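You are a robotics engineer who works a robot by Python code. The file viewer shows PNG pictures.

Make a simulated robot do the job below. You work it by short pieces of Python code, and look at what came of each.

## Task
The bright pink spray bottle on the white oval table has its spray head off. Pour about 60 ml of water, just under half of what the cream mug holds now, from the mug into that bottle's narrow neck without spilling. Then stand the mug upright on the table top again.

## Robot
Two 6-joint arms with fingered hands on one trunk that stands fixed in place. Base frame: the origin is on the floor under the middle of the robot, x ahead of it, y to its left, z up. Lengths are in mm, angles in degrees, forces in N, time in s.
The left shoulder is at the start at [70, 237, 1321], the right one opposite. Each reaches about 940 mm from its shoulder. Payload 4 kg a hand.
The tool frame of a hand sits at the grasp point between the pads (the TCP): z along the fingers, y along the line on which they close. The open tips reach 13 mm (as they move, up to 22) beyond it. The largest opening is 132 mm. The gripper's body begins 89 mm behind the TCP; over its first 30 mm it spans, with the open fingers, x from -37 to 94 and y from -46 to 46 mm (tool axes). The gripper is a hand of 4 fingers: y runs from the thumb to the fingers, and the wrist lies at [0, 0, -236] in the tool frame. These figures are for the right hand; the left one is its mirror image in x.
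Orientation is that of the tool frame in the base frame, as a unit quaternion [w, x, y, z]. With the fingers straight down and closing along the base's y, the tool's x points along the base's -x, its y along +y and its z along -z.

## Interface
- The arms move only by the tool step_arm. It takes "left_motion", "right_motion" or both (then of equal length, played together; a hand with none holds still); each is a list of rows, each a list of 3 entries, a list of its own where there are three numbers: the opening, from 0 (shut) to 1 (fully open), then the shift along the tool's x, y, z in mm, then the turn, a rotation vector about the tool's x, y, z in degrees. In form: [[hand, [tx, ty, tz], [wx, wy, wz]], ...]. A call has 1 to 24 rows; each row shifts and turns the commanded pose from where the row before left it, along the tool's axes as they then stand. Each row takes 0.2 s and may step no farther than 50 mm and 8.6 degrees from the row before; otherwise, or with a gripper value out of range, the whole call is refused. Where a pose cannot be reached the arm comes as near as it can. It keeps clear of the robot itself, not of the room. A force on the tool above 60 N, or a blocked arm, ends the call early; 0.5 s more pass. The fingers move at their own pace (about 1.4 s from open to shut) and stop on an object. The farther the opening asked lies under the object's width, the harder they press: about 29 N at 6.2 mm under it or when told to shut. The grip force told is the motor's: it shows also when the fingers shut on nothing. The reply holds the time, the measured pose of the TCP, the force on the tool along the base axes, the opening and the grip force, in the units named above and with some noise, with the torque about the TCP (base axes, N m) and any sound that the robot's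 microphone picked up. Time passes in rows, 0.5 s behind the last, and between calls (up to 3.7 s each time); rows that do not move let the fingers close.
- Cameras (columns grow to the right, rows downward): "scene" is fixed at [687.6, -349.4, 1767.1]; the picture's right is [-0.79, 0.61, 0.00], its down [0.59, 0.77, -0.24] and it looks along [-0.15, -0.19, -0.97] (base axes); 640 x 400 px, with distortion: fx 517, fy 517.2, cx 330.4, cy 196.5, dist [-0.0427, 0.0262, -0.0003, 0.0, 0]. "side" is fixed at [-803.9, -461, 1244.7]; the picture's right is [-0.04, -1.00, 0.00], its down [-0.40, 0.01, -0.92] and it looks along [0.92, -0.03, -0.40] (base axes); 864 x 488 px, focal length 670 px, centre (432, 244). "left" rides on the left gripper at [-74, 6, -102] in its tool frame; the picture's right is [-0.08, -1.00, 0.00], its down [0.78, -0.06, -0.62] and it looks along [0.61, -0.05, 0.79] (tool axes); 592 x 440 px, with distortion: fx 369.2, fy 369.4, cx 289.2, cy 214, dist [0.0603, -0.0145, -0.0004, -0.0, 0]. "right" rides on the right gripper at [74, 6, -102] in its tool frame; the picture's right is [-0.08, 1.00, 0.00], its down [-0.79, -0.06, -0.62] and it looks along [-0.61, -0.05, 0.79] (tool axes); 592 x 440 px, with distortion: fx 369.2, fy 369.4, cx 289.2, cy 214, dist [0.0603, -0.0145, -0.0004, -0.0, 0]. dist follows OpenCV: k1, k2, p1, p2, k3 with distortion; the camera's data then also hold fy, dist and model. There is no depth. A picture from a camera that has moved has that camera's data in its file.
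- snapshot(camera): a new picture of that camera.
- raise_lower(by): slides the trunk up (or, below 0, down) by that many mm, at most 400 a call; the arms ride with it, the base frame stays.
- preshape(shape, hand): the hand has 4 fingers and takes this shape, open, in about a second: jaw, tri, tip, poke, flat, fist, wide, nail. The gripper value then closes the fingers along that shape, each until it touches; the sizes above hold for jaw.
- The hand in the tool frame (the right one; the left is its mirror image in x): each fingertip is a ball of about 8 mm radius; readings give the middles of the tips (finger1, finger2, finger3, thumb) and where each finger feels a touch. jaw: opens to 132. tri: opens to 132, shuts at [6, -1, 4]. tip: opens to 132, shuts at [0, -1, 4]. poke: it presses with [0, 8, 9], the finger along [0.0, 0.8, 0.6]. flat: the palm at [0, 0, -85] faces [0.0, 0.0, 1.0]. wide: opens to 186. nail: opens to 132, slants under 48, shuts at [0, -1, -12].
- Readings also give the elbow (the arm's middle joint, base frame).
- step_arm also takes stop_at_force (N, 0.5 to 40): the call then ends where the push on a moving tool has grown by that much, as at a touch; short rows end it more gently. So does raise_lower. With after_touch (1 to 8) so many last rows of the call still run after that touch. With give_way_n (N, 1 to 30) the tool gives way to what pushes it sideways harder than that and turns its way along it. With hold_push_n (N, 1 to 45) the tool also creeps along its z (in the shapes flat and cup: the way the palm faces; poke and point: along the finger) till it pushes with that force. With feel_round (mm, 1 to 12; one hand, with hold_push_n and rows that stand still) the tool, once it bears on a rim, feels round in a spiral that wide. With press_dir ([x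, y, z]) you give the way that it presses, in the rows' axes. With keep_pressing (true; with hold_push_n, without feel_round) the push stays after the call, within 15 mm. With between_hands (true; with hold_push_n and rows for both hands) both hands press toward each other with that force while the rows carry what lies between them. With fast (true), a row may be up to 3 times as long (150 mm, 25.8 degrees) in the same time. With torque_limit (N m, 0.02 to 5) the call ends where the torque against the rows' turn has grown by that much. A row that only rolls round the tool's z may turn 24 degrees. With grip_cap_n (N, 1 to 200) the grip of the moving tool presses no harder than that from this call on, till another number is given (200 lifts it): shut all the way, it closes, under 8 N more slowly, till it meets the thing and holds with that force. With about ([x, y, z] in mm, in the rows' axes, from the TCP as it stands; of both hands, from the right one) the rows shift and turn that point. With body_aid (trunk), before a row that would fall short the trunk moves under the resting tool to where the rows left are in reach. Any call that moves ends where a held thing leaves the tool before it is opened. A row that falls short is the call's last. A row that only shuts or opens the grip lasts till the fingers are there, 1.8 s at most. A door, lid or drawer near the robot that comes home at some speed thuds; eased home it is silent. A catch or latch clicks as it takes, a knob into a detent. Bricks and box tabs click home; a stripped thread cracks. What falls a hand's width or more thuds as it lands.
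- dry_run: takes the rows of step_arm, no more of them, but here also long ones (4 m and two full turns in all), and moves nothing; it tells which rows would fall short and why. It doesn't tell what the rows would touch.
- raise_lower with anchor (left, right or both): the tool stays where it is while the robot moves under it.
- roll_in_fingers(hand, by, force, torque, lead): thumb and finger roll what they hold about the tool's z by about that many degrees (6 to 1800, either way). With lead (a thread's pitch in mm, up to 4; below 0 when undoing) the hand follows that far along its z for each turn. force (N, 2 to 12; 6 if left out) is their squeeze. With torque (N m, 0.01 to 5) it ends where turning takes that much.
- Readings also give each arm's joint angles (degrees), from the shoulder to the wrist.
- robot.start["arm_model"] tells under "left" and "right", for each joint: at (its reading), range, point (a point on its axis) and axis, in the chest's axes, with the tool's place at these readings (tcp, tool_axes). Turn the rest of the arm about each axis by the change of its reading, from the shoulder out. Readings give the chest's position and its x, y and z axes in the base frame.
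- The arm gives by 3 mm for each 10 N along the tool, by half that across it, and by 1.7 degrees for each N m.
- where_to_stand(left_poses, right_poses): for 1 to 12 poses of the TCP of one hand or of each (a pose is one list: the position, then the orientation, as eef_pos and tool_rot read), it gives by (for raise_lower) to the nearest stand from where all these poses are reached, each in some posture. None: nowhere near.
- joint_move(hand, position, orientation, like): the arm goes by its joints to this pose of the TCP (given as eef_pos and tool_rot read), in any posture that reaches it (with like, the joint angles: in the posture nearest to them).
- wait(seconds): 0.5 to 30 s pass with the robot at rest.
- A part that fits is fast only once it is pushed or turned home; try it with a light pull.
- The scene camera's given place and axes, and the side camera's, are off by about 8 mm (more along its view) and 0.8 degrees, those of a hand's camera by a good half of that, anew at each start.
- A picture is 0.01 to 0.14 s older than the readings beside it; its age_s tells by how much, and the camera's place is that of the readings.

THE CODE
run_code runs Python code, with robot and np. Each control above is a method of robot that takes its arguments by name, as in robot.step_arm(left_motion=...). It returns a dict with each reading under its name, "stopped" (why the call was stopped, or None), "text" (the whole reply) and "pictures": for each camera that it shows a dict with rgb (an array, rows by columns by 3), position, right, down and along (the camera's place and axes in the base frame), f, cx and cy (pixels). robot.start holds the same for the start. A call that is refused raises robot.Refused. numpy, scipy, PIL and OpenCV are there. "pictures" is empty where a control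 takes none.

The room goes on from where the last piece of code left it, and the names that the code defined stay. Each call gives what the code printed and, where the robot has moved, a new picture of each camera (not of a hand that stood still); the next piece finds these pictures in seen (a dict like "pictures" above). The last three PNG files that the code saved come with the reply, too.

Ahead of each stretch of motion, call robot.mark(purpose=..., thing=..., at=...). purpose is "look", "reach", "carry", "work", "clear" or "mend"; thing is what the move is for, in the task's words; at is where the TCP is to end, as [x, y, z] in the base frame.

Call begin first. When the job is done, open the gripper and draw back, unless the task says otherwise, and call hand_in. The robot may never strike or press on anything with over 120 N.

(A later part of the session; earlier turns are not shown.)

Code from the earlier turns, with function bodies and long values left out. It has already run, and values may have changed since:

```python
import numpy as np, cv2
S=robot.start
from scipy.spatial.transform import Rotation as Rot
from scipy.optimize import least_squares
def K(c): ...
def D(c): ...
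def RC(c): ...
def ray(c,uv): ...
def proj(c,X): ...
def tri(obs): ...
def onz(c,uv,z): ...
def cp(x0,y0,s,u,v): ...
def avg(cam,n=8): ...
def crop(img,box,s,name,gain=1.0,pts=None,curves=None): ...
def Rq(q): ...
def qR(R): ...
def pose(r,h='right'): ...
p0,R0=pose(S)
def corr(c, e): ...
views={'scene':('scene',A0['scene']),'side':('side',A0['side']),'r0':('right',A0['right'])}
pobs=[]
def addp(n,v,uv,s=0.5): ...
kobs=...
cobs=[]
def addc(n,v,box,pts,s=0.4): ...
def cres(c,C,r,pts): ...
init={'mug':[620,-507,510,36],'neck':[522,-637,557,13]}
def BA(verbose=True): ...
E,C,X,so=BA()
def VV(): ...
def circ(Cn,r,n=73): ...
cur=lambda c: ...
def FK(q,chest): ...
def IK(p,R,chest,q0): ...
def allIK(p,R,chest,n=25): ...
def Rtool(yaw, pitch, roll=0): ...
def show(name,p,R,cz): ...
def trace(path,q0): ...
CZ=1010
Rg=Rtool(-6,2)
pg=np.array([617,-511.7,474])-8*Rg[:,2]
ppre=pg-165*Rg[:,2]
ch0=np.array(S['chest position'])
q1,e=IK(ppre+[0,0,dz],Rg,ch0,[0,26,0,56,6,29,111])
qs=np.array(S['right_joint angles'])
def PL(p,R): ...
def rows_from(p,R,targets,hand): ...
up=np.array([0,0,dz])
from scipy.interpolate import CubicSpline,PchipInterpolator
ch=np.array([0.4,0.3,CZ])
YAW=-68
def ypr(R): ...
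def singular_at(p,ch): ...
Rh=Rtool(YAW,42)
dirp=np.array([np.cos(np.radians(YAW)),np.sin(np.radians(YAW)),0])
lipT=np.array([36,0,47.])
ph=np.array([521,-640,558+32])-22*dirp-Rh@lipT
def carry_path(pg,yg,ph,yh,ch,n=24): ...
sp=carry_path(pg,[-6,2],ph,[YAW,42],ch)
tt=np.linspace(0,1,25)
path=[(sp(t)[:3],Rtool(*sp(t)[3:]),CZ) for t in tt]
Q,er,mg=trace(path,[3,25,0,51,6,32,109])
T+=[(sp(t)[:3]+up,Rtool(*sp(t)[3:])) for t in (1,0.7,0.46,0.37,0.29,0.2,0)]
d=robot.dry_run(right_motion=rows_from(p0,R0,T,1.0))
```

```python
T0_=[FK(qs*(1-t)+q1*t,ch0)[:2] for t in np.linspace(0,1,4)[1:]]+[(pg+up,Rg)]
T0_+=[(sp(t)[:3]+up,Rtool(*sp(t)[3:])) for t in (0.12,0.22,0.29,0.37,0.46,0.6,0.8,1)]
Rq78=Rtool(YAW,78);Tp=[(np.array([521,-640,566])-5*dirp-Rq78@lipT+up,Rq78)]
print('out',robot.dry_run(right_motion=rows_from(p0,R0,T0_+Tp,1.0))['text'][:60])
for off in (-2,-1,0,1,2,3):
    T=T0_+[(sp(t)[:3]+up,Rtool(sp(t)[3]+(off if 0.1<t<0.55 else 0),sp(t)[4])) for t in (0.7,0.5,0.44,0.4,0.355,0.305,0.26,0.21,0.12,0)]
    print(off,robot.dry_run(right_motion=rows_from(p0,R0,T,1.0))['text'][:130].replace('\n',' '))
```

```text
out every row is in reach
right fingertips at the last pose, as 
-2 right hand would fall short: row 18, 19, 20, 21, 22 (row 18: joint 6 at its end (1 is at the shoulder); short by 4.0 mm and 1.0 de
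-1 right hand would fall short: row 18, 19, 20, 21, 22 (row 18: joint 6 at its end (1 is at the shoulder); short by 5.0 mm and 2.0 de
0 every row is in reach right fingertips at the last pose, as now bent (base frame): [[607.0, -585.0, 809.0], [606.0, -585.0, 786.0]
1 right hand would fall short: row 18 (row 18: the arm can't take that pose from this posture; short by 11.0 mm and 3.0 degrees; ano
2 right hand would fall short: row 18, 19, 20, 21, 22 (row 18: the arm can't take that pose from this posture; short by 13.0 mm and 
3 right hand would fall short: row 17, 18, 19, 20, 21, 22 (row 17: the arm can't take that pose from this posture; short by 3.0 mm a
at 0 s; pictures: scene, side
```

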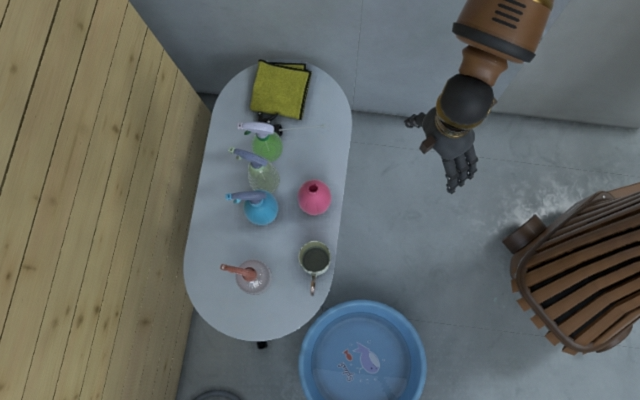

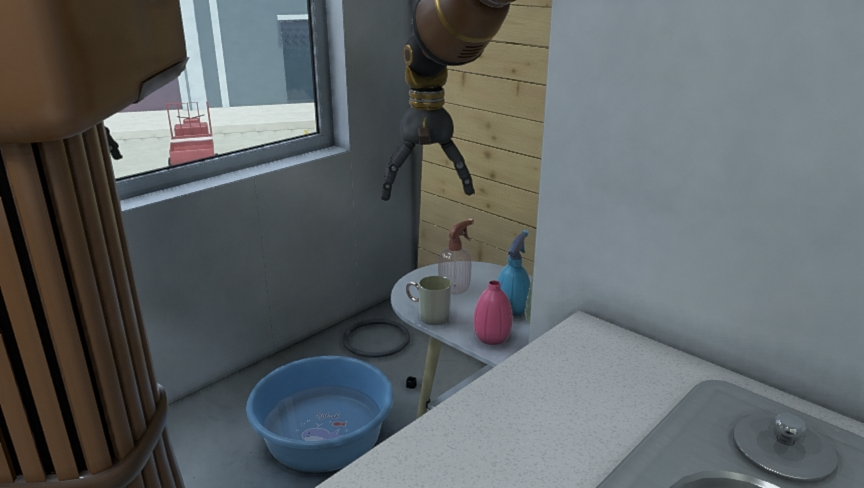

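```python
prof=np.array([(414,27),(425,36),(445,43),(470,45),(495,41.5),(515,34),(528,26),(537,19),(543,13.5),(558,13)])
NK=np.array([521.2,-640.3,557.6])
def bottle_pts(NK):
    zs=np.arange(414,558.1,2);th=np.radians(np.arange(0,360,8))
    return np.array([[NK[0]+np.interp(z,*prof.T)*np.cos(a),NK[1]+np.interp(z,*prof.T)*np.sin(a),z+NK[2]-558] for z in zs for a in th])
from scipy.spatial import cKDTree
BT=cKDTree(bottle_pts(NK))
th=np.radians(np.arange(0,360,6))
mugT=np.array([[x,39*np.sin(a),8+39*np.cos(a)] for x in np.arange(-60,36.1,3) for a in th])
ha=np.radians(-55);handT=np.array([[8+27*np.sin(a),(62+27*np.cos(a))*np.sin(ha),8+(62+27*np.cos(a))*np.cos(ha)] for a in th])
fingT=np.array([[x,s*y,z] for x,s in ((23,1),(0,1),(-23,1),(0,-1)) for y,z in ((47,13),(47,0),(47,-15),(46,-30),(42,-50),(33,-70))])
def clear(p,R):
    M=mugT@R.T+p
    return dict(mug=round(BT.query(M)[0].min(),1),handle=round(BT.query(handT@R.T+p)[0].min()-4),fing=round(BT.query(fingT@R.T+p)[0].min()-10),low=round(M[:,2].min()-414),tilt=round(np.degrees(np.arccos(R[2,0]))))
for lift in (40,70):
  qa,_=IK(pg+[0,0,lift],Rg,ch,[0,26,0,60,8,27,109]);qb,_=IK(ph,Rh,ch,[0,40,0,100,0,-80,160]);print(qa.round(0),qb.round(0))
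  for t in np.linspace(0,1,11):
    p,R,pts=FK(qa*(1-t)+qb*t,ch);print(p.round(0),ypr(R).round(0),clear(p,R))
```

```text
[ -2.  28.   0.  64.  14.  24. 106.] [ -3.  35.   0. 107. -11. -88. 164.]
[ 609. -511.  514.] [-6.  2. -0.] {'mug': np.float64(75.6), 'handle': 152, 'fing': 46, 'low': 39, 'tilt': 2}
[ 619. -508.  507.] [-7.  9.  3.] {'mug': np.float64(83.2), 'handle': 159, 'fing': 53, 'low': 26, 'tilt': 10}
[ 623. -508.  501.] [-8. 16.  5.] {'mug': np.float64(85.3), 'handle': 160, 'fing': 57, 'low': 16, 'tilt': 17}
[ 622. -511.  499.] [-11.  23.   7.] {'mug': np.float64(81.9), 'handle': 156, 'fing': 56, 'low': 11, 'tilt': 24}
[ 616. -516.  500.] [-15.  28.   8.] {'mug': np.float64(73.7), 'handle': 147, 'fing': 51, 'low': 11, 'tilt': 29}
[ 606. -524.  506.] [-21.  34.   8.] {'mug': np.float64(61.9), 'handle': 133, 'fing': 43, 'low': 16, 'tilt': 34}
[ 591. -533.  516.] [-29.  38.   7.] {'mug': np.float64(48.5), 'handle': 115, 'fing': 30, 'low': 26, 'tilt': 38}
[ 571. -543.  530.] [-37.  41.   5.] {'mug': np.float64(33.5), 'handle': 94, 'fing': 18, 'low': 40, 'tilt': 41}
[ 548. -552.  548.] [-47.  42.   3.] {'mug': np.float64(23.1), 'handle': 74, 'fing': 16, 'low': 58, 'tilt': 42}
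[ 521. -560.  570.] [-58.  43.   1.] {'mug': np.float64(15.9), 'handle': 60, 'fing': 26, 'low': 80, 'tilt': 43}
[ 491. -565.  595.] [-68.  42.  -0.] {'mug': np.float64(28.6), 'handle': 49, 'fing': 66, 'low': 105, 'tilt': 42}
[ -5.  30.   0.  72.  21.  19. 101.] [ -3.  35.   0. 107. -11. -88. 164.]
[ 609. -511.  544.] [-6.  2. -0.] {'mug': np.float64(76.7), 'handle': 159, 'fing': 54, 'low': 69, 'tilt': 2}
[ 617. -503.  533.] [-6.  9.  3.] {'mug': np.float64(86.0), 'handle': 166, 'fing': 62, 'low': 52, 'tilt': 10}
[ 620. -499.  524.] [-7. 17.  6.] {'mug': np.float64(90.1), 'handle': 169, 'fing': 66, 'low': 39, 'tilt': 17}
[ 618. -499.  518.] [-9. 23.  7.] {'mug': np.float64(88.7), 'handle': 165, 'fing': 66, 'low': 30, 'tilt': 24}
[ 612. -504.  515.] [-13.  29.   8.] {'mug': np.float64(81.9), 'handle': 156, 'fing': 62, 'low': 26, 'tilt': 30}
[ 601. -511.  517.] [-19.  35.   8.] {'mug': np.float64(71.0), 'handle': 141, 'fing': 54, 'low': 27, 'tilt': 35}
[ 586. -522.  524.] [-27.  39.   7.] {'mug': np.float64(57.1), 'handle': 122, 'fing': 39, 'low': 34, 'tilt': 39}
[ 568. -534.  535.] [-36.  42.   5.] {'mug': np.float64(41.6), 'handle': 100, 'fing': 26, 'low': 45, 'tilt': 42}
[ 545. -546.  551.] [-46.  43.   3.] {'mug': np.float64(29.2), 'handle': 79, 'fing': 21, 'low': 61, 'tilt': 43}
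[ 520. -557.  571.] [-57.  43.   1.] {'mug': np.float64(18.9), 'handle': 62, 'fing': 30, 'low': 81, 'tilt': 43}
[ 491. -565.  595.] [-68.  42.  -0.] {'mug': np.float64(28.6), 'handle': 49, 'fing': 66, 'low': 105, 'tilt': 42}
at 0 s; pictures: none, as the robot has not moved
```

```python
robot.mark(purpose='reach',thing='cream mug',at=[float(v) for v in pg.round(0)])
r=robot.joint_move(hand='right',position=[float(v) for v in ppre+up],orientation=qR(Rg),like=[float(v) for v in q1])
print(r['text'])
A1={k:avg(k,8) for k in ('scene','side','right')};r1=r
crop(A1['right']['rgb'],(220,230,480,440),5,'a.png',1.2)
```

```text
t: 4.7
left_eef_pos: [579.6, 236.5, 843.3]
left_tool_rot: [0.0, 0.0, 1.0, 0.0]
left_wrist_force: [0.0, 1.2, -0.1]
left_ft_torque: [-0.01, -0.01, -0.01]
left_gripper_width: 131.9
left_grip_force: 0.0
left_shape: jaw
left_fingertips: [[-23.1, 73.9, 4.4], [0.2, 73.9, 5.3], [23.3, 72.9, 5.0], [0.1, -76.1, 4.7]]
left_joint angles: [23.9, 0.0, 0.0, 83.6, 0.0, -107.5, 90.0]
left_elbow: [246.7, 234.3, 1009.1]
right_eef_pos: [445.6, -493.9, 791.1]
right_tool_rot: [0.038, 0.716, -0.037, 0.696]
right_wrist_force: [0.0, 0.4, 0.0]
right_ft_torque: [-0.01, 0.01, 0.01]
right_gripper_width: 131.8
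right_grip_force: 0.0
right_shape: jaw
right_fingertips: [[22.6, 74.8, 5.3], [0.6, 74.1, 4.7], [-23.2, 73.9, 5.3], [-0.1, -75.0, 3.8]]
right_joint angles: [-26.2, 29.7, 0.0, 76.5, 30.1, 36.0, 93.1]
right_elbow: [-39.6, -411.7, 1027.0]
trunk travel left (down, up): [-804.0, 136.0]
chest position: [0.3, 0.3, 1321.5]
chest axes: [[1.0, 0.0002, -0.0002], [-0.0002, 1.0, 0.0001], [0.0002, -0.0001, 1.0]]
at 5 s; pictures: scene, right, side, a.png
```

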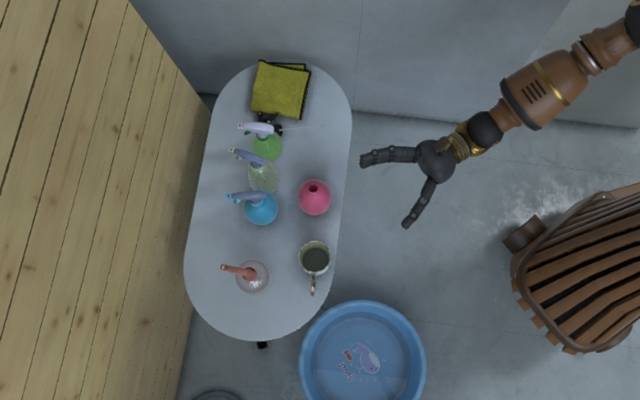

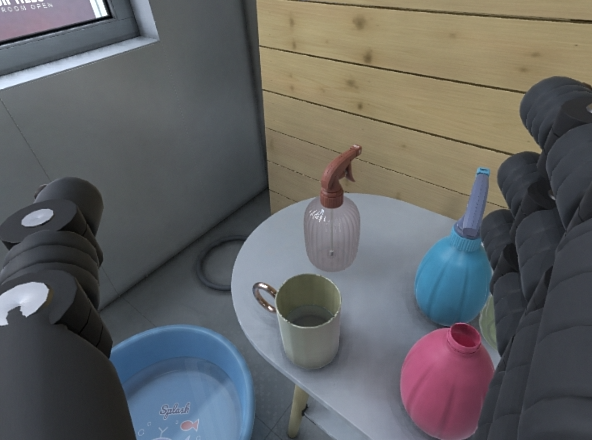

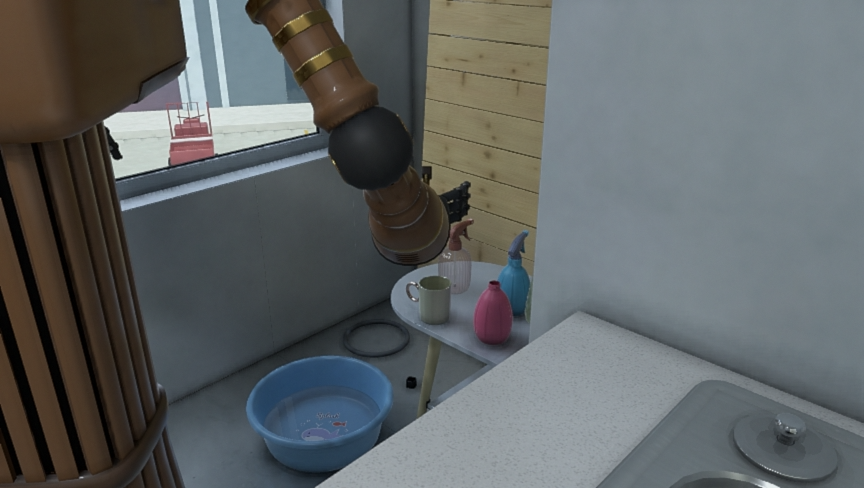

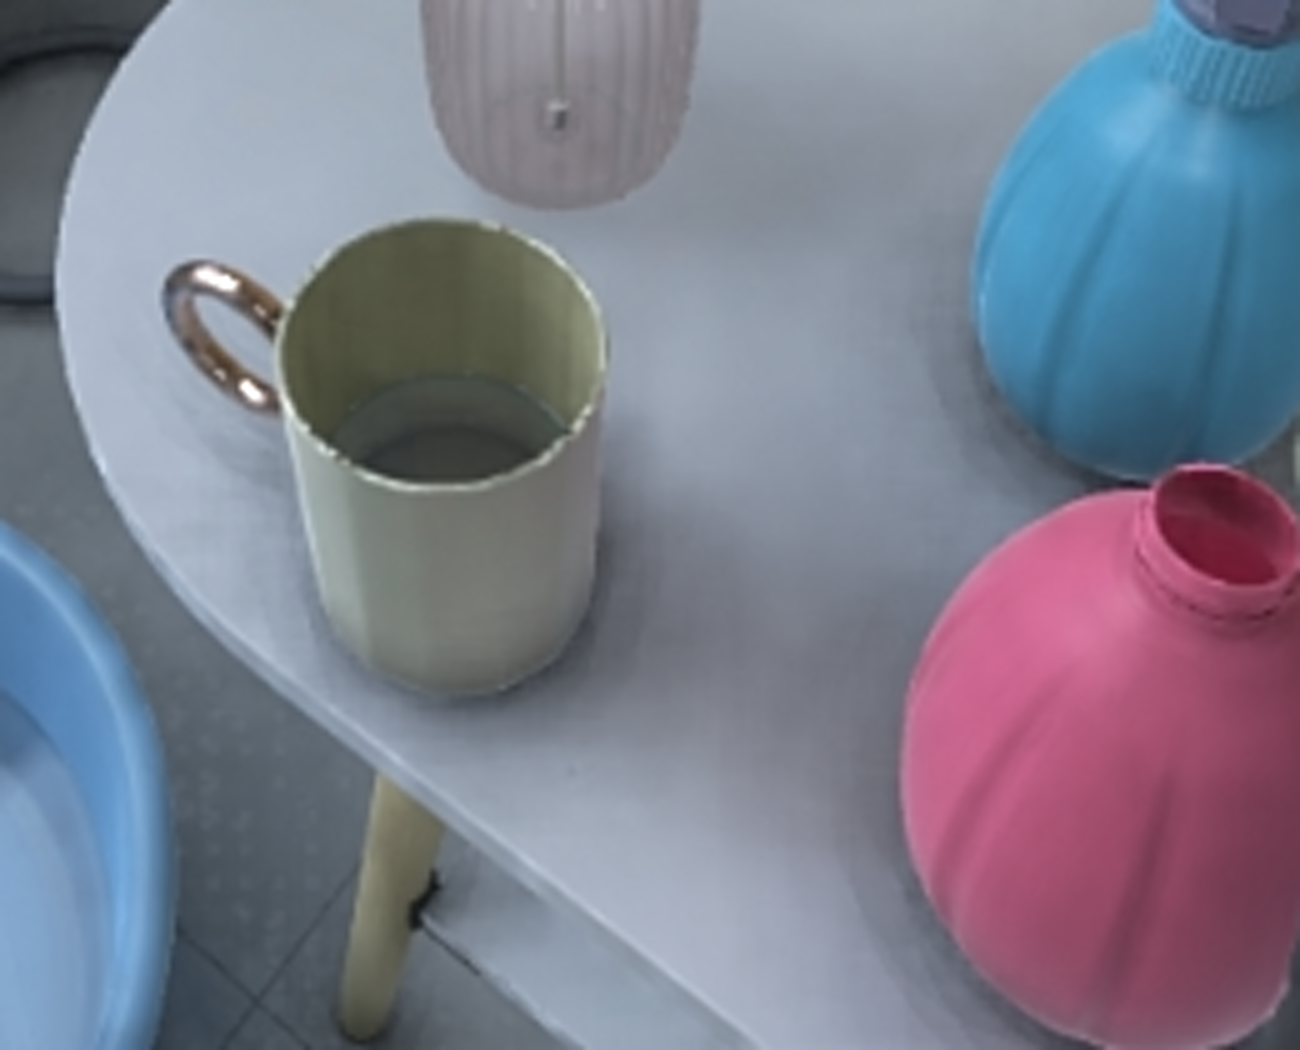

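```python
views['r1']=('right',A1['right']);V=VV()
cur2=lambda c:[proj(c,circ(C['mug'][:3],C['mug'][3])),proj(c,circ(C['neck'][:3],C['neck'][3]))]
crop(A1['right']['rgb'],(265,265,350,375),10,'a.png',1.3)
crop(A1['right']['rgb'],(435,310,495,365),16,'b.png',1.3,curves=cur2(V['r1']))
crop(A1['right']['rgb'],(140,130,510,440),3,'c.png',1.3,pts=proj(V['r1'],[X[k] for k in ('bl','bn','fish')]),curves=cur2(V['r1']))
```

```text
at 5 s; pictures: a.png, b.png, c.png
```

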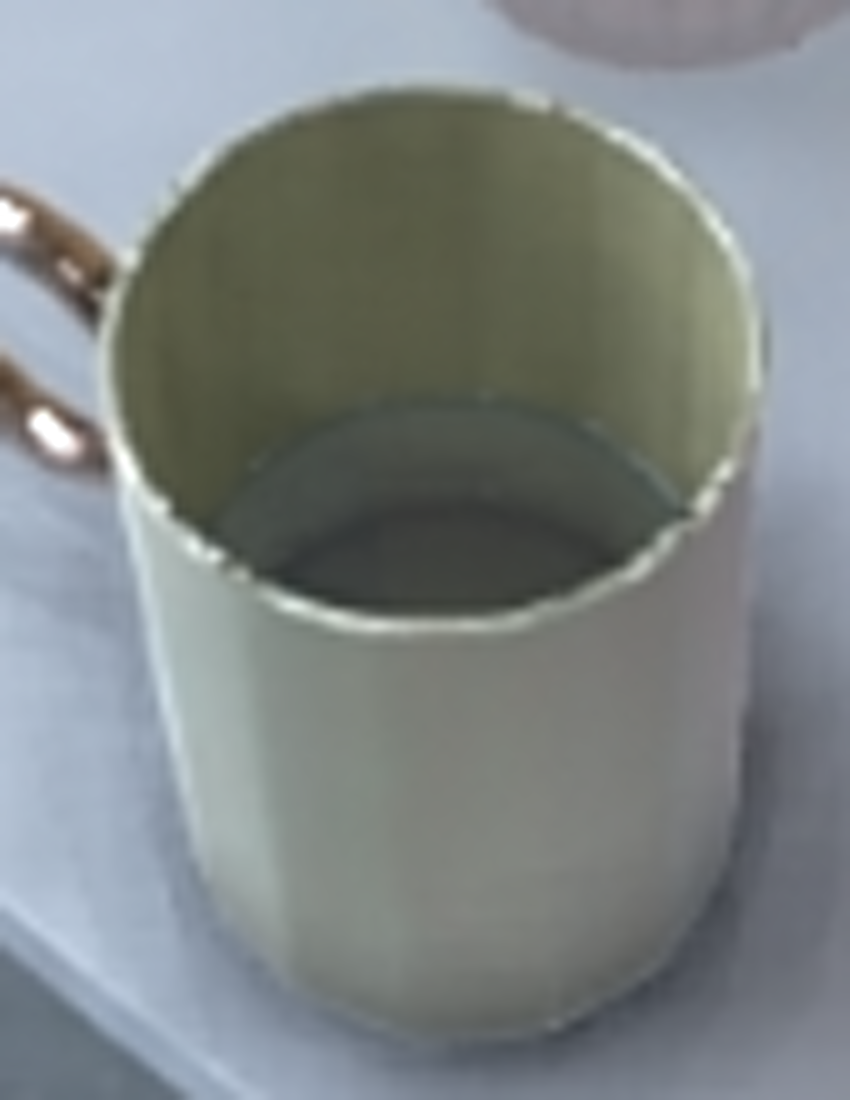

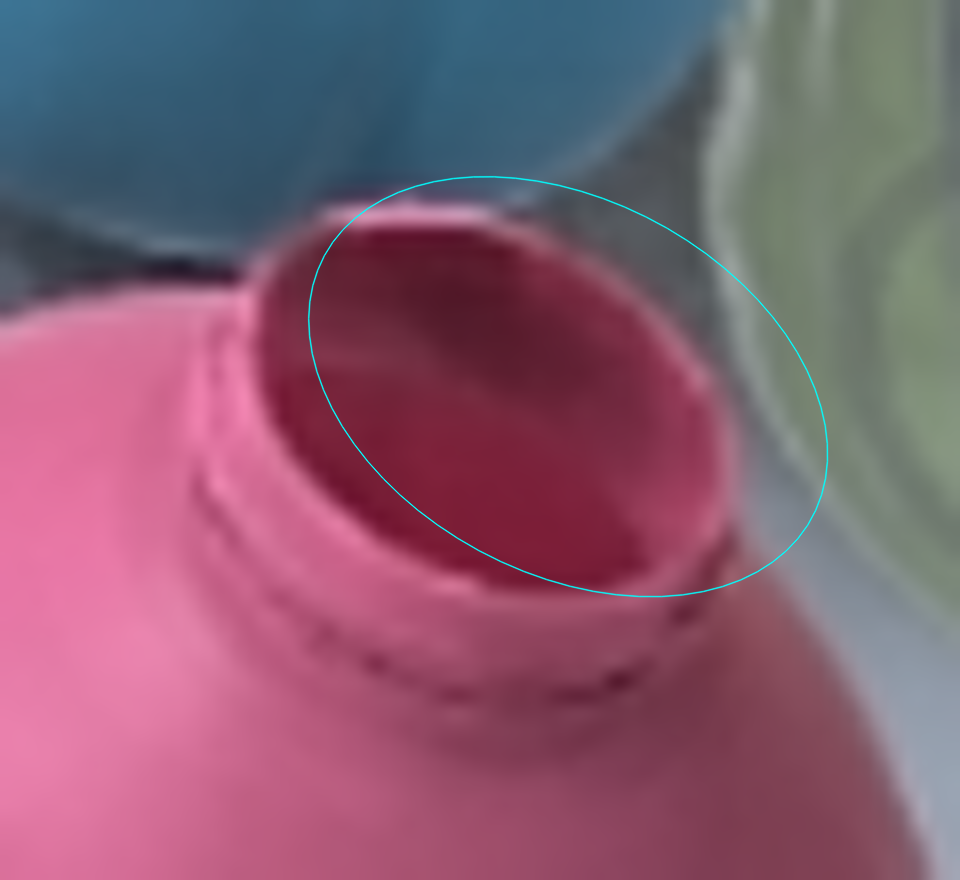

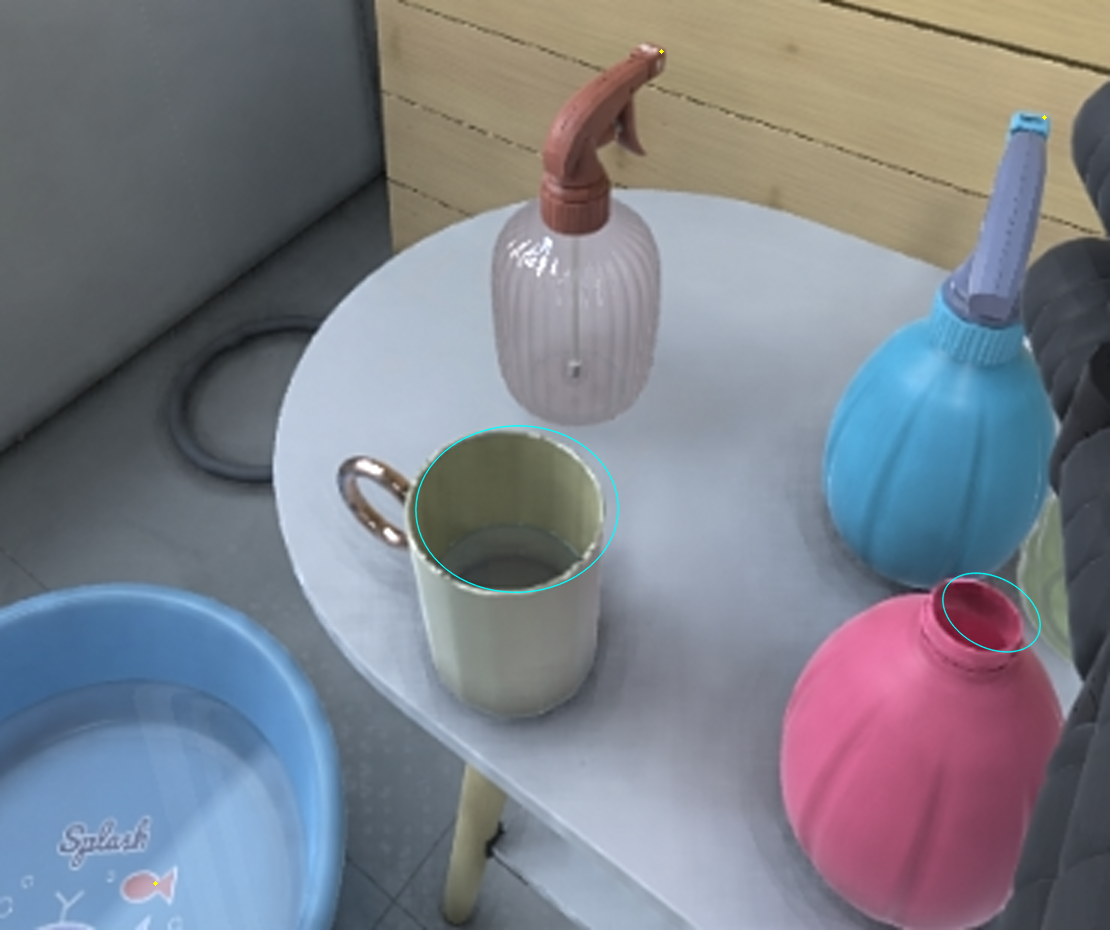

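```python
cobs.clear()
addc('mug','r0',(255,160,12),[(124,700),(727,715),(425,474),(425,946),(203,546),(645,556),(233,893),(637,880)])
addc('mug','side',(400,265,10),[(190,182),(508,182),(350,108),(350,255)],0.5)
addc('mug','scene',(280,170,9),[(170,778),(451,778),(310,640),(310,920)],0.5)
addc('neck','r0',(160,110,11),[(140,875),(352,910),(232,805),(262,984)])
addc('neck','side',(400,265,10),[(889,177),(1000,177),(945,153),(945,202)])
addc('mug','r1',(265,265,10),[(106,350),(757,350),(430,87),(430,625),(205,550),(650,560),(200,175),(680,180)])
addc('neck','r1',(435,310,16),[(247,340),(728,465),(410,215),(560,597),(330,510),(640,305),(290,245),(690,555)])
for n,p in (('bn',(651,58)),('bl',(1030,122)),('fish',(143,886))): addp(n,'r1',cp(140,130,3,*p),1.0)
addp('foot','r1',cp(140,130,3,574,369),0.6);addp('foot','r0',cp(130,100,5,685,760),0.6);addp('foot','side',cp(400,265,10,546,206),0.6)
addp('clip','r1',cp(220,230,5,424,905),0.8);addp('clip','r0',cp(130,100,5,845,150),0.8)
def BA(verbose=True,extra=None):
    names=sorted({o[0] for o in pobs if o[0]!='neckc'})
    X0={n:tri([(views[v][1],uv) for m,v,uv,s in pobs if m==n])[0] for n in names}
    cn=list(init);hv=[v for v in views if views[v][0]=='right']
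    x0=np.r_[np.zeros(18),np.concatenate([init[n] for n in cn]),np.concatenate([X0[n] for n in names]),np.zeros(6*len(hv))]
    def un(x):
        E={'scene':x[:6],'side':x[6:12],'right':x[12:18]}
        C={n:x[18+4*i:22+4*i] for i,n in enumerate(cn)};o=18+4*len(cn)
        X={n:x[o+3*i:o+3*i+3] for i,n in enumerate(names)};X['neckc']=C['neck'][:3];o+=3*len(names)
        for i,v in enumerate(hv):E['v_'+v]=x[o+6*i:o+6*i+6]
        return E,C,X
    def f(x):
        E,C,X=un(x);V={v:corr(c,E[k]+E.get('v_'+v,0)) for v,(k,c) in views.items()}
        r=[E['scene']/[5,5,8,.5,.5,.5],E['side']/[5,5,8,.5,.5,.5],E['right']/[2.7,2.7,4,.3,.3,.3]]+[E['v_'+v]/[.3,.3,.3,.06,.06,.06] for v in hv]
        for n,v,uv,s in pobs: r.append((proj(V[v],X[n])[0]-uv)/s)
        for Xk,v,uv,s in kobs: r.append((proj(V[v],Xk)[0]-uv)/s)
        for n,v,pts,s in cobs: r.append(cres(V[v],C[n][:3],C[n][3],pts)/s)
        return np.concatenate(r)
    so=least_squares(f,x0,x_scale=1.0)
    E,C,X=un(so.x);cov=np.linalg.inv(so.jac.T@so.jac);sE,sC,sX=un(np.sqrt(np.diag(cov)))
    if verbose:
        print('chi2',2*so.cost,len(so.fun)-len(x0),'max',np.abs(so.fun).max(),np.abs(so.fun).argmax(),len(so.fun))
        for k in E:print(k,E[k].round(2),sE[k].round(2))
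        for k in C:print(k,C[k].round(1),sC[k].round(1))
    return E,C,X,so
def VV(): return {v:corr(c,E[k]+E.get('v_'+v,0)) for v,(k,c) in views.items()}
E,C,X,so=BA()
```

```text
chi2 45.07155081175651 69 max 3.2494628213497556 53 128
scene [-6.73 -3.34 -1.33  0.28  0.16 -0.21] [3.63 3.44 4.68 0.18 0.2  0.17]
side [ 3.68 -0.95  0.43 -0.41 -0.46 -0.2 ] [3.24 3.42 5.85 0.14 0.13 0.21]
right [-0.18 -1.04  3.77 -0.35 -0.09 -0.11] [0.92 0.85 1.91 0.1  0.11 0.2 ]
v_r0 [-0.03  0.01  0.05 -0.02 -0.02  0.  ] [0.3  0.3  0.29 0.06 0.06 0.06]
v_r1 [ 0.03 -0.02 -0.02  0.    0.01 -0.01] [0.3  0.3  0.29 0.06 0.06 0.06]
mug [ 617.1 -509.3  508.8   38.1] [2.  0.5 2.3 0.2]
neck [ 521.6 -638.6  556.5   12. ] [1.6 1.  2.1 0.1]
at 5 s; pictures: none, as the robot has not moved
```

```python
r=robot.raise_lower(by=-311.5)
print(r['text'])
A2={k:avg(k,8) for k in ('scene','side','right')};r2=r
views['r2']=('right',A2['right']);V=VV();m=C['mug']
crop(A2['right']['rgb'],(190,0,390,190),6,'a.png',1.2,curves=[proj(V['r2'],circ([m[0],m[1],z],rr)) for z,rr in ((m[2],38.1),(414,34))])
```

```text
t: 9.1
left_eef_pos: [579.1, 236.9, 530.9]
left_tool_rot: [0.0, 0.0, 1.0, 0.0]
left_wrist_force: [-0.6, 0.2, -0.5]
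left_ft_torque: [-0.03, 0.01, 0.02]
left_gripper_width: 131.9
left_grip_force: 0.0
left_shape: jaw
left_fingertips: [[-23.1, 73.9, 4.4], [0.2, 73.9, 5.3], [23.3, 72.9, 5.0], [0.1, -76.1, 4.7]]
left_joint angles: [23.9, 0.0, 0.0, 83.8, 0.0, -107.7, 90.0]
left_elbow: [241.6, 238.7, 694.4]
right_eef_pos: [446.2, -494.0, 479.9]
right_tool_rot: [0.036, 0.719, -0.038, 0.693]
right_wrist_force: [0.0, 0.0, 0.4]
right_ft_torque: [-0.01, -0.01, -0.04]
right_gripper_width: 131.8
right_grip_force: 0.1
right_shape: jaw
right_fingertips: [[22.6, 74.8, 5.3], [0.6, 74.1, 4.7], [-23.2, 73.9, 5.3], [-0.1, -75.0, 3.8]]
right_joint angles: [-26.3, 29.9, 0.0, 76.9, 30.4, 35.5, 93.1]
right_elbow: [-39.9, -413.8, 716.6]
trunk travel left (down, up): [-492.0, 448.0]
chest position: [-0.8, -0.2, 1009.2]
chest axes: [[1.0, 0.0002, -0.0003], [-0.0002, 1.0, 0.0001], [0.0003, -0.0001, 1.0]]
at 9 s; pictures: scene, right, left, side, a.png
```

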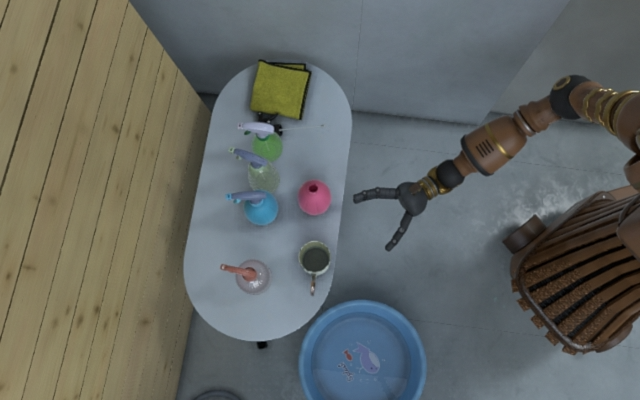

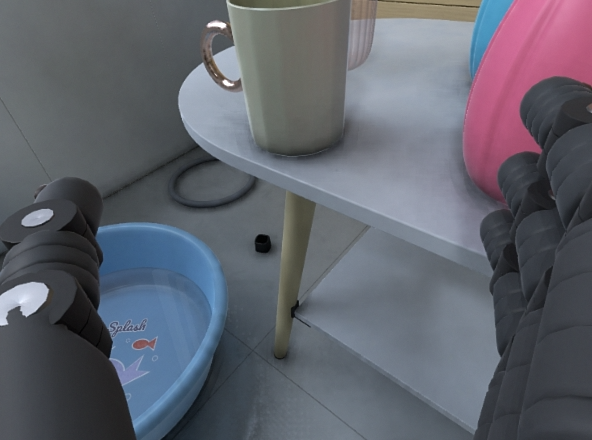

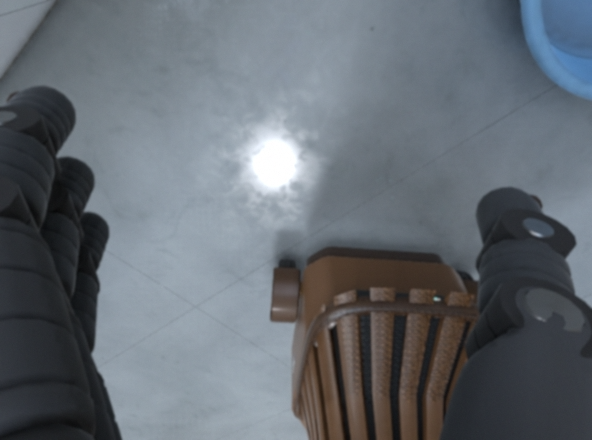

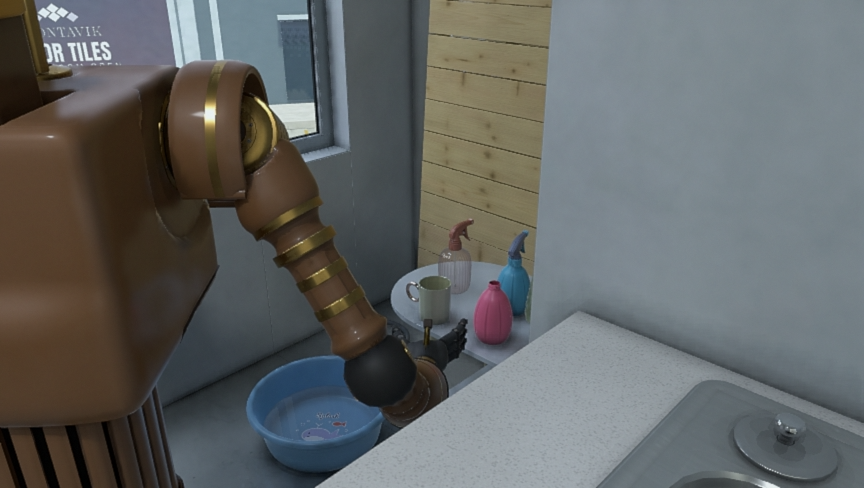

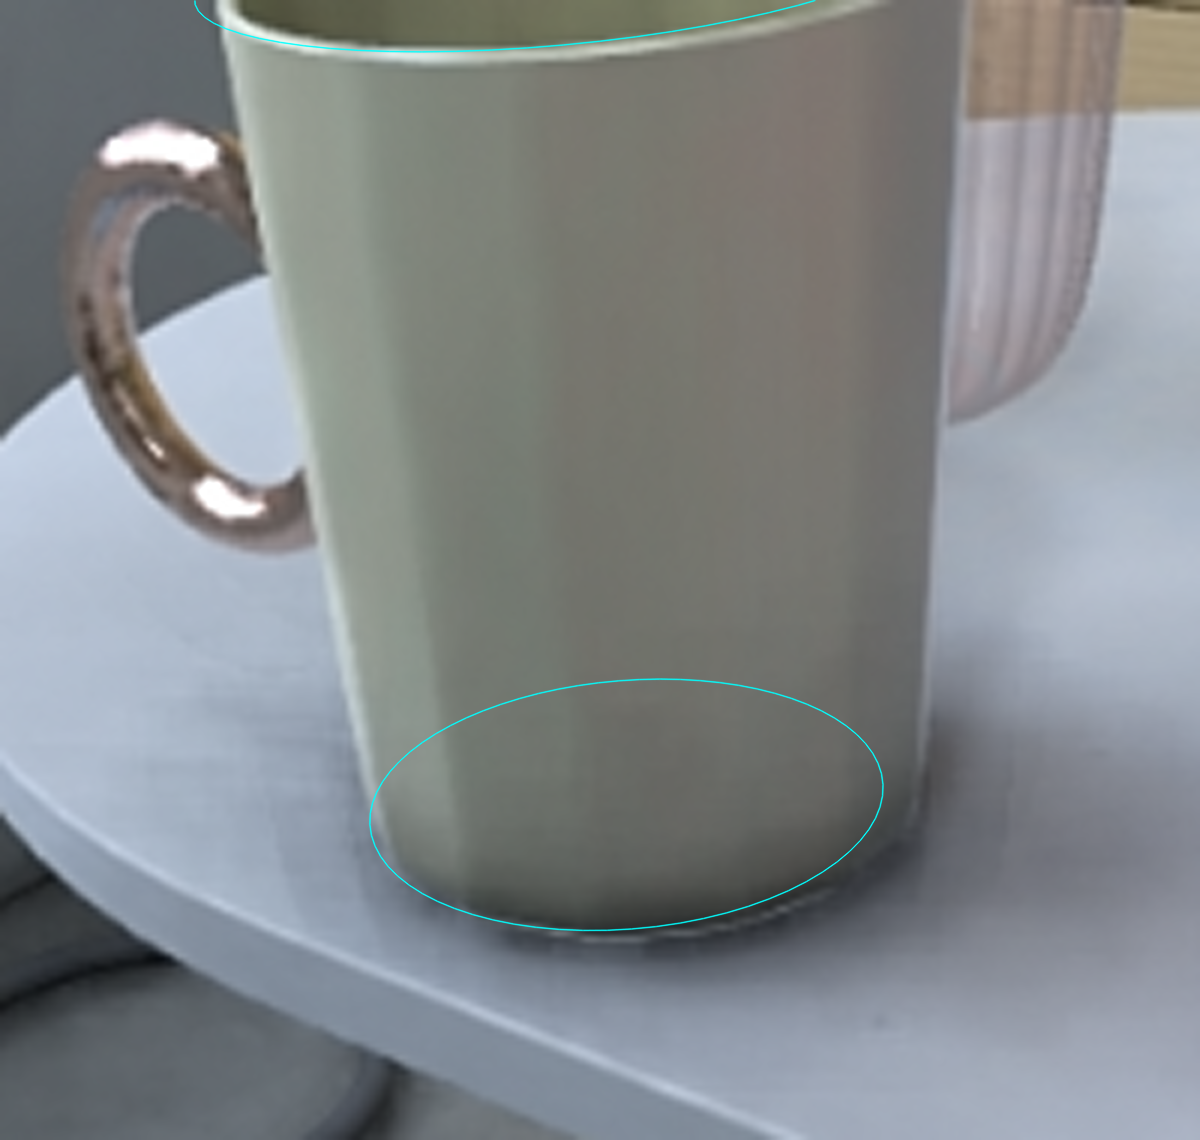

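```python
crop(A2['right']['rgb'],(100,220,330,400),5,'a.png',1.4,pts=proj(V['r2'],[X[k] for k in ('fish','clip','eye')]))
print([ (v,views[v][1]['position'],ypr(pose(rr)[1]).round(2)) for v,rr in (('r1',r1),('r2',r2))])
print(r2['right_tool_rot'],r2['right_eef_pos'])
for v,rr in (('r0',S),('r1',r1),('r2',r2)):
    p,R=pose(rr);c=views[v][1];print(R.T@(c['position']-p),(RC(c)@R).round(4).tolist())
```

```text
[('r1', array([ 346.3, -486.5,  866.2]), array([-6.08,  1.61, -0.17])), ('r2', array([ 347.1, -489.1,  556.8]), array([-6.  ,  2.11,  0.05]))]
[0.036, 0.719, -0.038, 0.693] [446.2, -494.0, 479.9]
[  73.2    5.9 -100.3] [[-0.0773, 0.997, -0.0002], [-0.7852, -0.061, -0.6162], [-0.6144, -0.0474, 0.7876]]
[  72.25722728    3.37544678 -101.60098161] [[-0.0782, 0.9969, 0.0027], [-0.7839, -0.0598, -0.618], [-0.6159, -0.0504, 0.7862]]
[  73.20076544    5.4180719  -101.83674404] [[-0.0762, 0.9971, 0.0021], [-0.7866, -0.0588, -0.6147], [-0.6128, -0.0485, 0.7887]]
at 9 s; pictures: a.png
```

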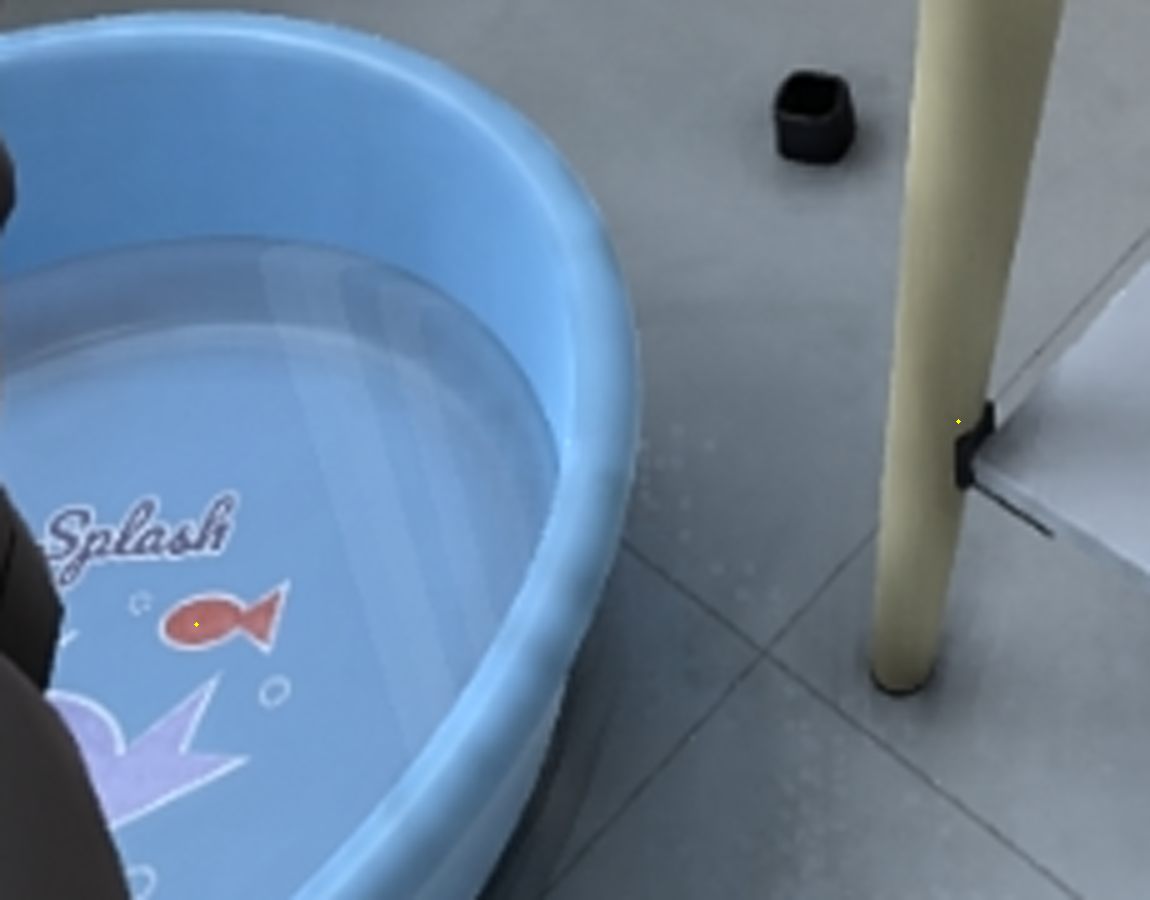

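```python
print(r2['pictures']['right']['position'] if 'right' in r2['pictures'] else None)
for i in range(3):
    s=robot.snapshot(camera='right');c=s['pictures']['right'];print(c['position'],c['along'],c['age_s'])
addp('fish','r2',cp(100,220,5,205,620),1.0)
addp('cross','r2',cp(100,220,5,764,653),0.5);addp('cross','r1',cp(220,230,5,257,1000),0.6);addp('cross','r0',cp(130,100,5,985,72),0.6)
addp('cap','r2',cp(100,220,5,814,117),0.6);addp('cap','side',cp(240,200,4,685,730),0.6)
addc('mug','r2',(190,0,6),[(222,5),(300,42),(450,57),(600,50),(750,27),(860,3)],0.5)
import inspect
def BA(verbose=True,sp_=0.9,sr_=0.12):
    names=sorted({o[0] for o in pobs if o[0]!='neckc'})
    X0={n:tri([(views[v][1],uv) for m,v,uv,s in pobs if m==n])[0] for n in names}
    cn=list(init);hv=[v for v in views if views[v][0]=='right']
    x0=np.r_[np.zeros(18),np.concatenate([init[n] for n in cn]),np.concatenate([X0[n] for n in names]),np.zeros(6*len(hv))]
    def un(x):
        E={'scene':x[:6],'side':x[6:12],'right':x[12:18]}
        C={n:x[18+4*i:22+4*i] for i,n in enumerate(cn)};o=18+4*len(cn)
        X={n:x[o+3*i:o+3*i+3] for i,n in enumerate(names)};X['neckc']=C['neck'][:3];o+=3*len(names)
        for i,v in enumerate(hv):E['v_'+v]=x[o+6*i:o+6*i+6]
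        return E,C,X
    def f(x):
        E,C,X=un(x);V={v:corr(c,E[k]+E.get('v_'+v,0)) for v,(k,c) in views.items()}
        r=[E['scene']/[5,5,8,.5,.5,.5],E['side']/[5,5,8,.5,.5,.5],E['right']/[2.7,2.7,4,.3,.3,.3]]+[E['v_'+v]/([sp_]*3+[sr_]*3) for v in hv]
        for n,v,uv,s in pobs: r.append((proj(V[v],X[n])[0]-uv)/s)
        for Xk,v,uv,s in kobs: r.append((proj(V[v],Xk)[0]-uv)/s)
        for n,v,pts,s in cobs: r.append(cres(V[v],C[n][:3],C[n][3],pts)/s)
        return np.concatenate(r)
    so=least_squares(f,x0,x_scale=1.0)
    E,C,X=un(so.x);cov=np.linalg.inv(so.jac.T@so.jac);sE,sC,sX=un(np.sqrt(np.diag(cov)))
    if verbose:
        print('chi2',2*so.cost,len(so.fun)-len(x0),'max',np.abs(so.fun).max(),np.abs(so.fun).argmax(),len(so.fun))
        for k in E:print(k,E[k].round(2),sE[k].round(2))
        for k in C:print(k,C[k].round(1),sC[k].round(1))
    return E,C,X,so
E,C,X,so=BA();print(X['cross'],X['cap'])
V=VV();m=C['mug']
crop(A2['right']['rgb'],(190,0,390,190),6,'a.png',1.2,curves=[proj(V['r2'],circ([m[0],m[1],z],rr)) for z,rr in ((m[2],38.1),(414,35),(425,38),(470,39))])
```

```text
None
[ 347.1 -489.1  556.8] [ 0.7666 -0.0312 -0.6414] 0.039
[ 347.1 -489.1  556.8] [ 0.7666 -0.0312 -0.6414] 0.039
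[ 347.1 -489.1  556.8] [ 0.7666 -0.0312 -0.6414] 0.039
chi2 48.063034185035434 81 max 3.352532334784115 59 152
scene [-5.96 -1.86 -2.84  0.37  0.09 -0.17] [3.57 3.33 4.08 0.17 0.2  0.18]
side [ 3.6  -0.63 -1.09 -0.39 -0.42 -0.34] [3.23 3.42 4.95 0.14 0.13 0.19]
right [-0.78 -1.2   3.52 -0.35 -0.07 -0.27] [0.85 0.89 1.93 0.1  0.1  0.17]
v_r0 [-0.15 -0.01  0.35 -0.06 -0.08  0.01] [0.85 0.86 0.79 0.11 0.11 0.1 ]
v_r1 [ 0.62 -0.06 -0.08  0.03  0.09 -0.01] [0.76 0.81 0.76 0.1  0.1  0.1 ]
v_r2 [-0.56 -0.06 -0.09 -0.02 -0.02 -0.04] [0.77 0.83 0.86 0.11 0.1  0.11]
mug [ 617.7 -510.5  508.5   38.2] [1.7 0.8 1.7 0.2]
neck [ 521.9 -639.8  556.9   12.1] [1.6 0.9 1.9 0.1]
[ 675.58582495 -419.25615399    2.84049268] [ 906.64544683 -447.59247665   14.58422829]
at 9 s; pictures: a.png
```

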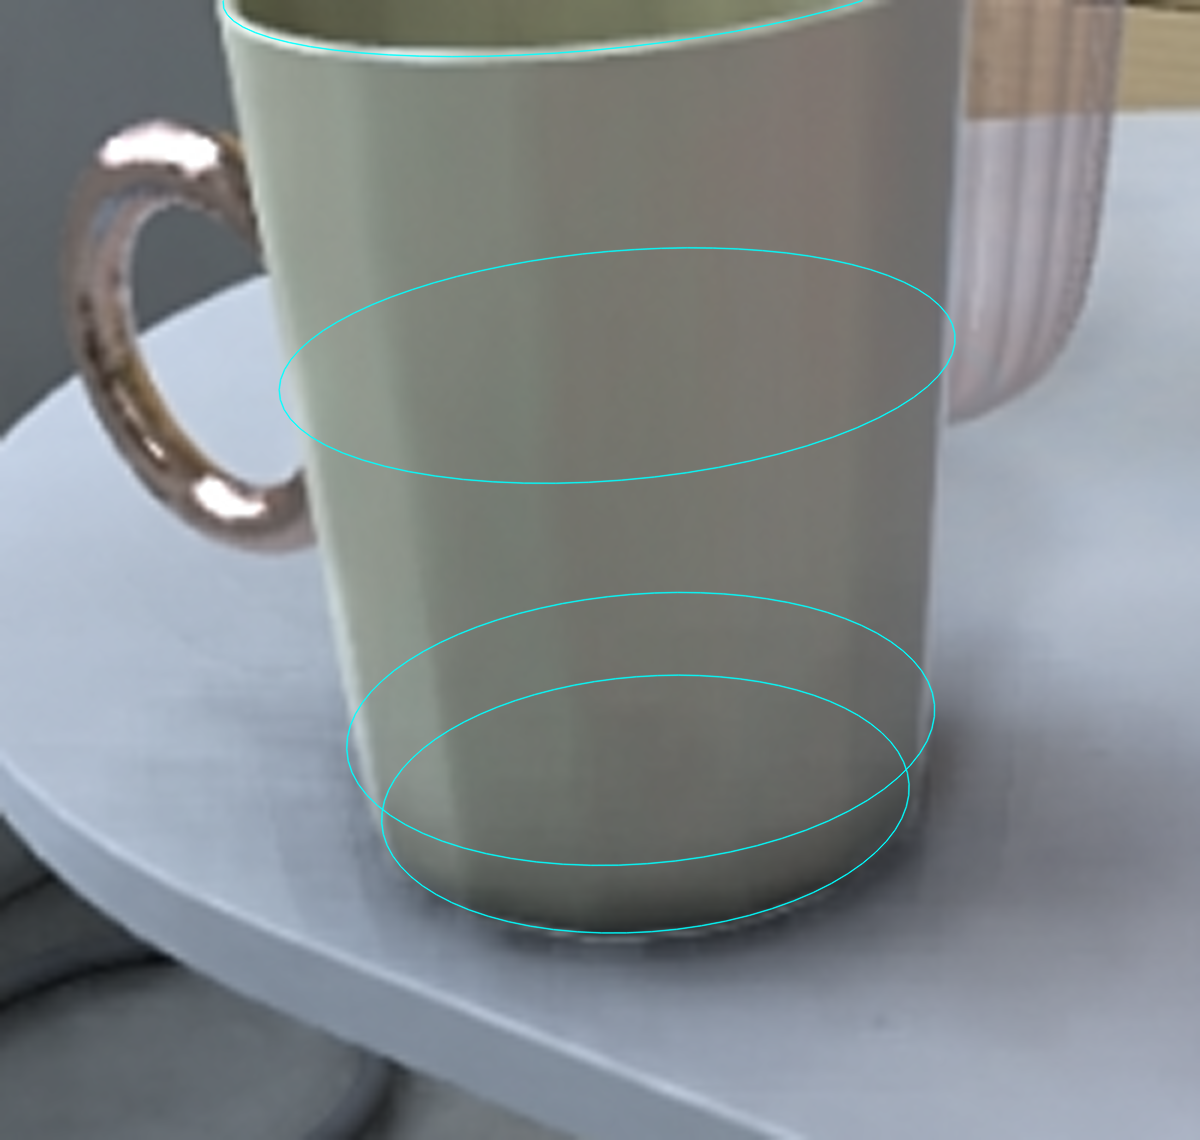

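```python
pc,Rc=ppre.copy(),Rg.copy()
def go(targets,hand,**kw):
    global pc,Rc
    rows=rows_from(pc,Rc,targets,hand)
    r=robot.step_arm(right_motion=rows,**kw)
    if r['stopped'] is None: pc,Rc=targets[-1]
    else: print('STOPPED',r['stopped'])
    return r
def brief(r):
    p,R=pose(r);print('t',r['t'],'p',p,'ypr',ypr(R).round(2),'cmd',pc.round(1),ypr(Rc).round(2));
    print('\n'.join(l for l in r['text'].split('\n') if not l.startswith(('left','chest axes','right_eef','right_tool','t:'))))
def ease(n): 
    t=np.arange(1,n+1)/n;return t*t*(3-2*t)
pg=np.array([617.7,-510.5,473.5])-8*Rg[:,2]+1*Rg[:,1]
pa=pc.copy()
r=go([(pa+(pg-pa)*s,Rg) for s in ease(10)],0.78);brief(r)
A3={k:avg(k,6) for k in ('scene','side','right')};r3=r
crop(A3['scene']['rgb'],(270,170,400,310),7,'a.png',1.5)
```

```text
t 11.5 p [ 609.7 -510.2  474.4] ypr [-6.16  1.95  0.06] cmd [ 609.6 -510.7  473.8] [-6.  2.  0.]
right_wrist_force: [-0.8, 0.4, -0.7]
right_ft_torque: [0.02, -0.01, -0.01]
right_gripper_width: 101.8
right_grip_force: 0.0
right_shape: jaw
right_fingertips: [[23.7, 58.9, 4.8], [0.2, 58.0, 5.4], [-22.7, 58.6, 5.4], [0.0, -60.6, 3.0]]
right_joint angles: [2.7, 24.8, 0.0, 51.5, 6.6, 31.9, 109.4]
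right_elbow: [115.6, -388.3, 684.6]
right joints allow a turn about the tool's z of: [60.0, -280.0]
trunk travel left (down, up): [-492.0, 448.0]
chest position: [-0.8, -0.2, 1009.2]
at 11 s; pictures: scene, right, side, a.png
```

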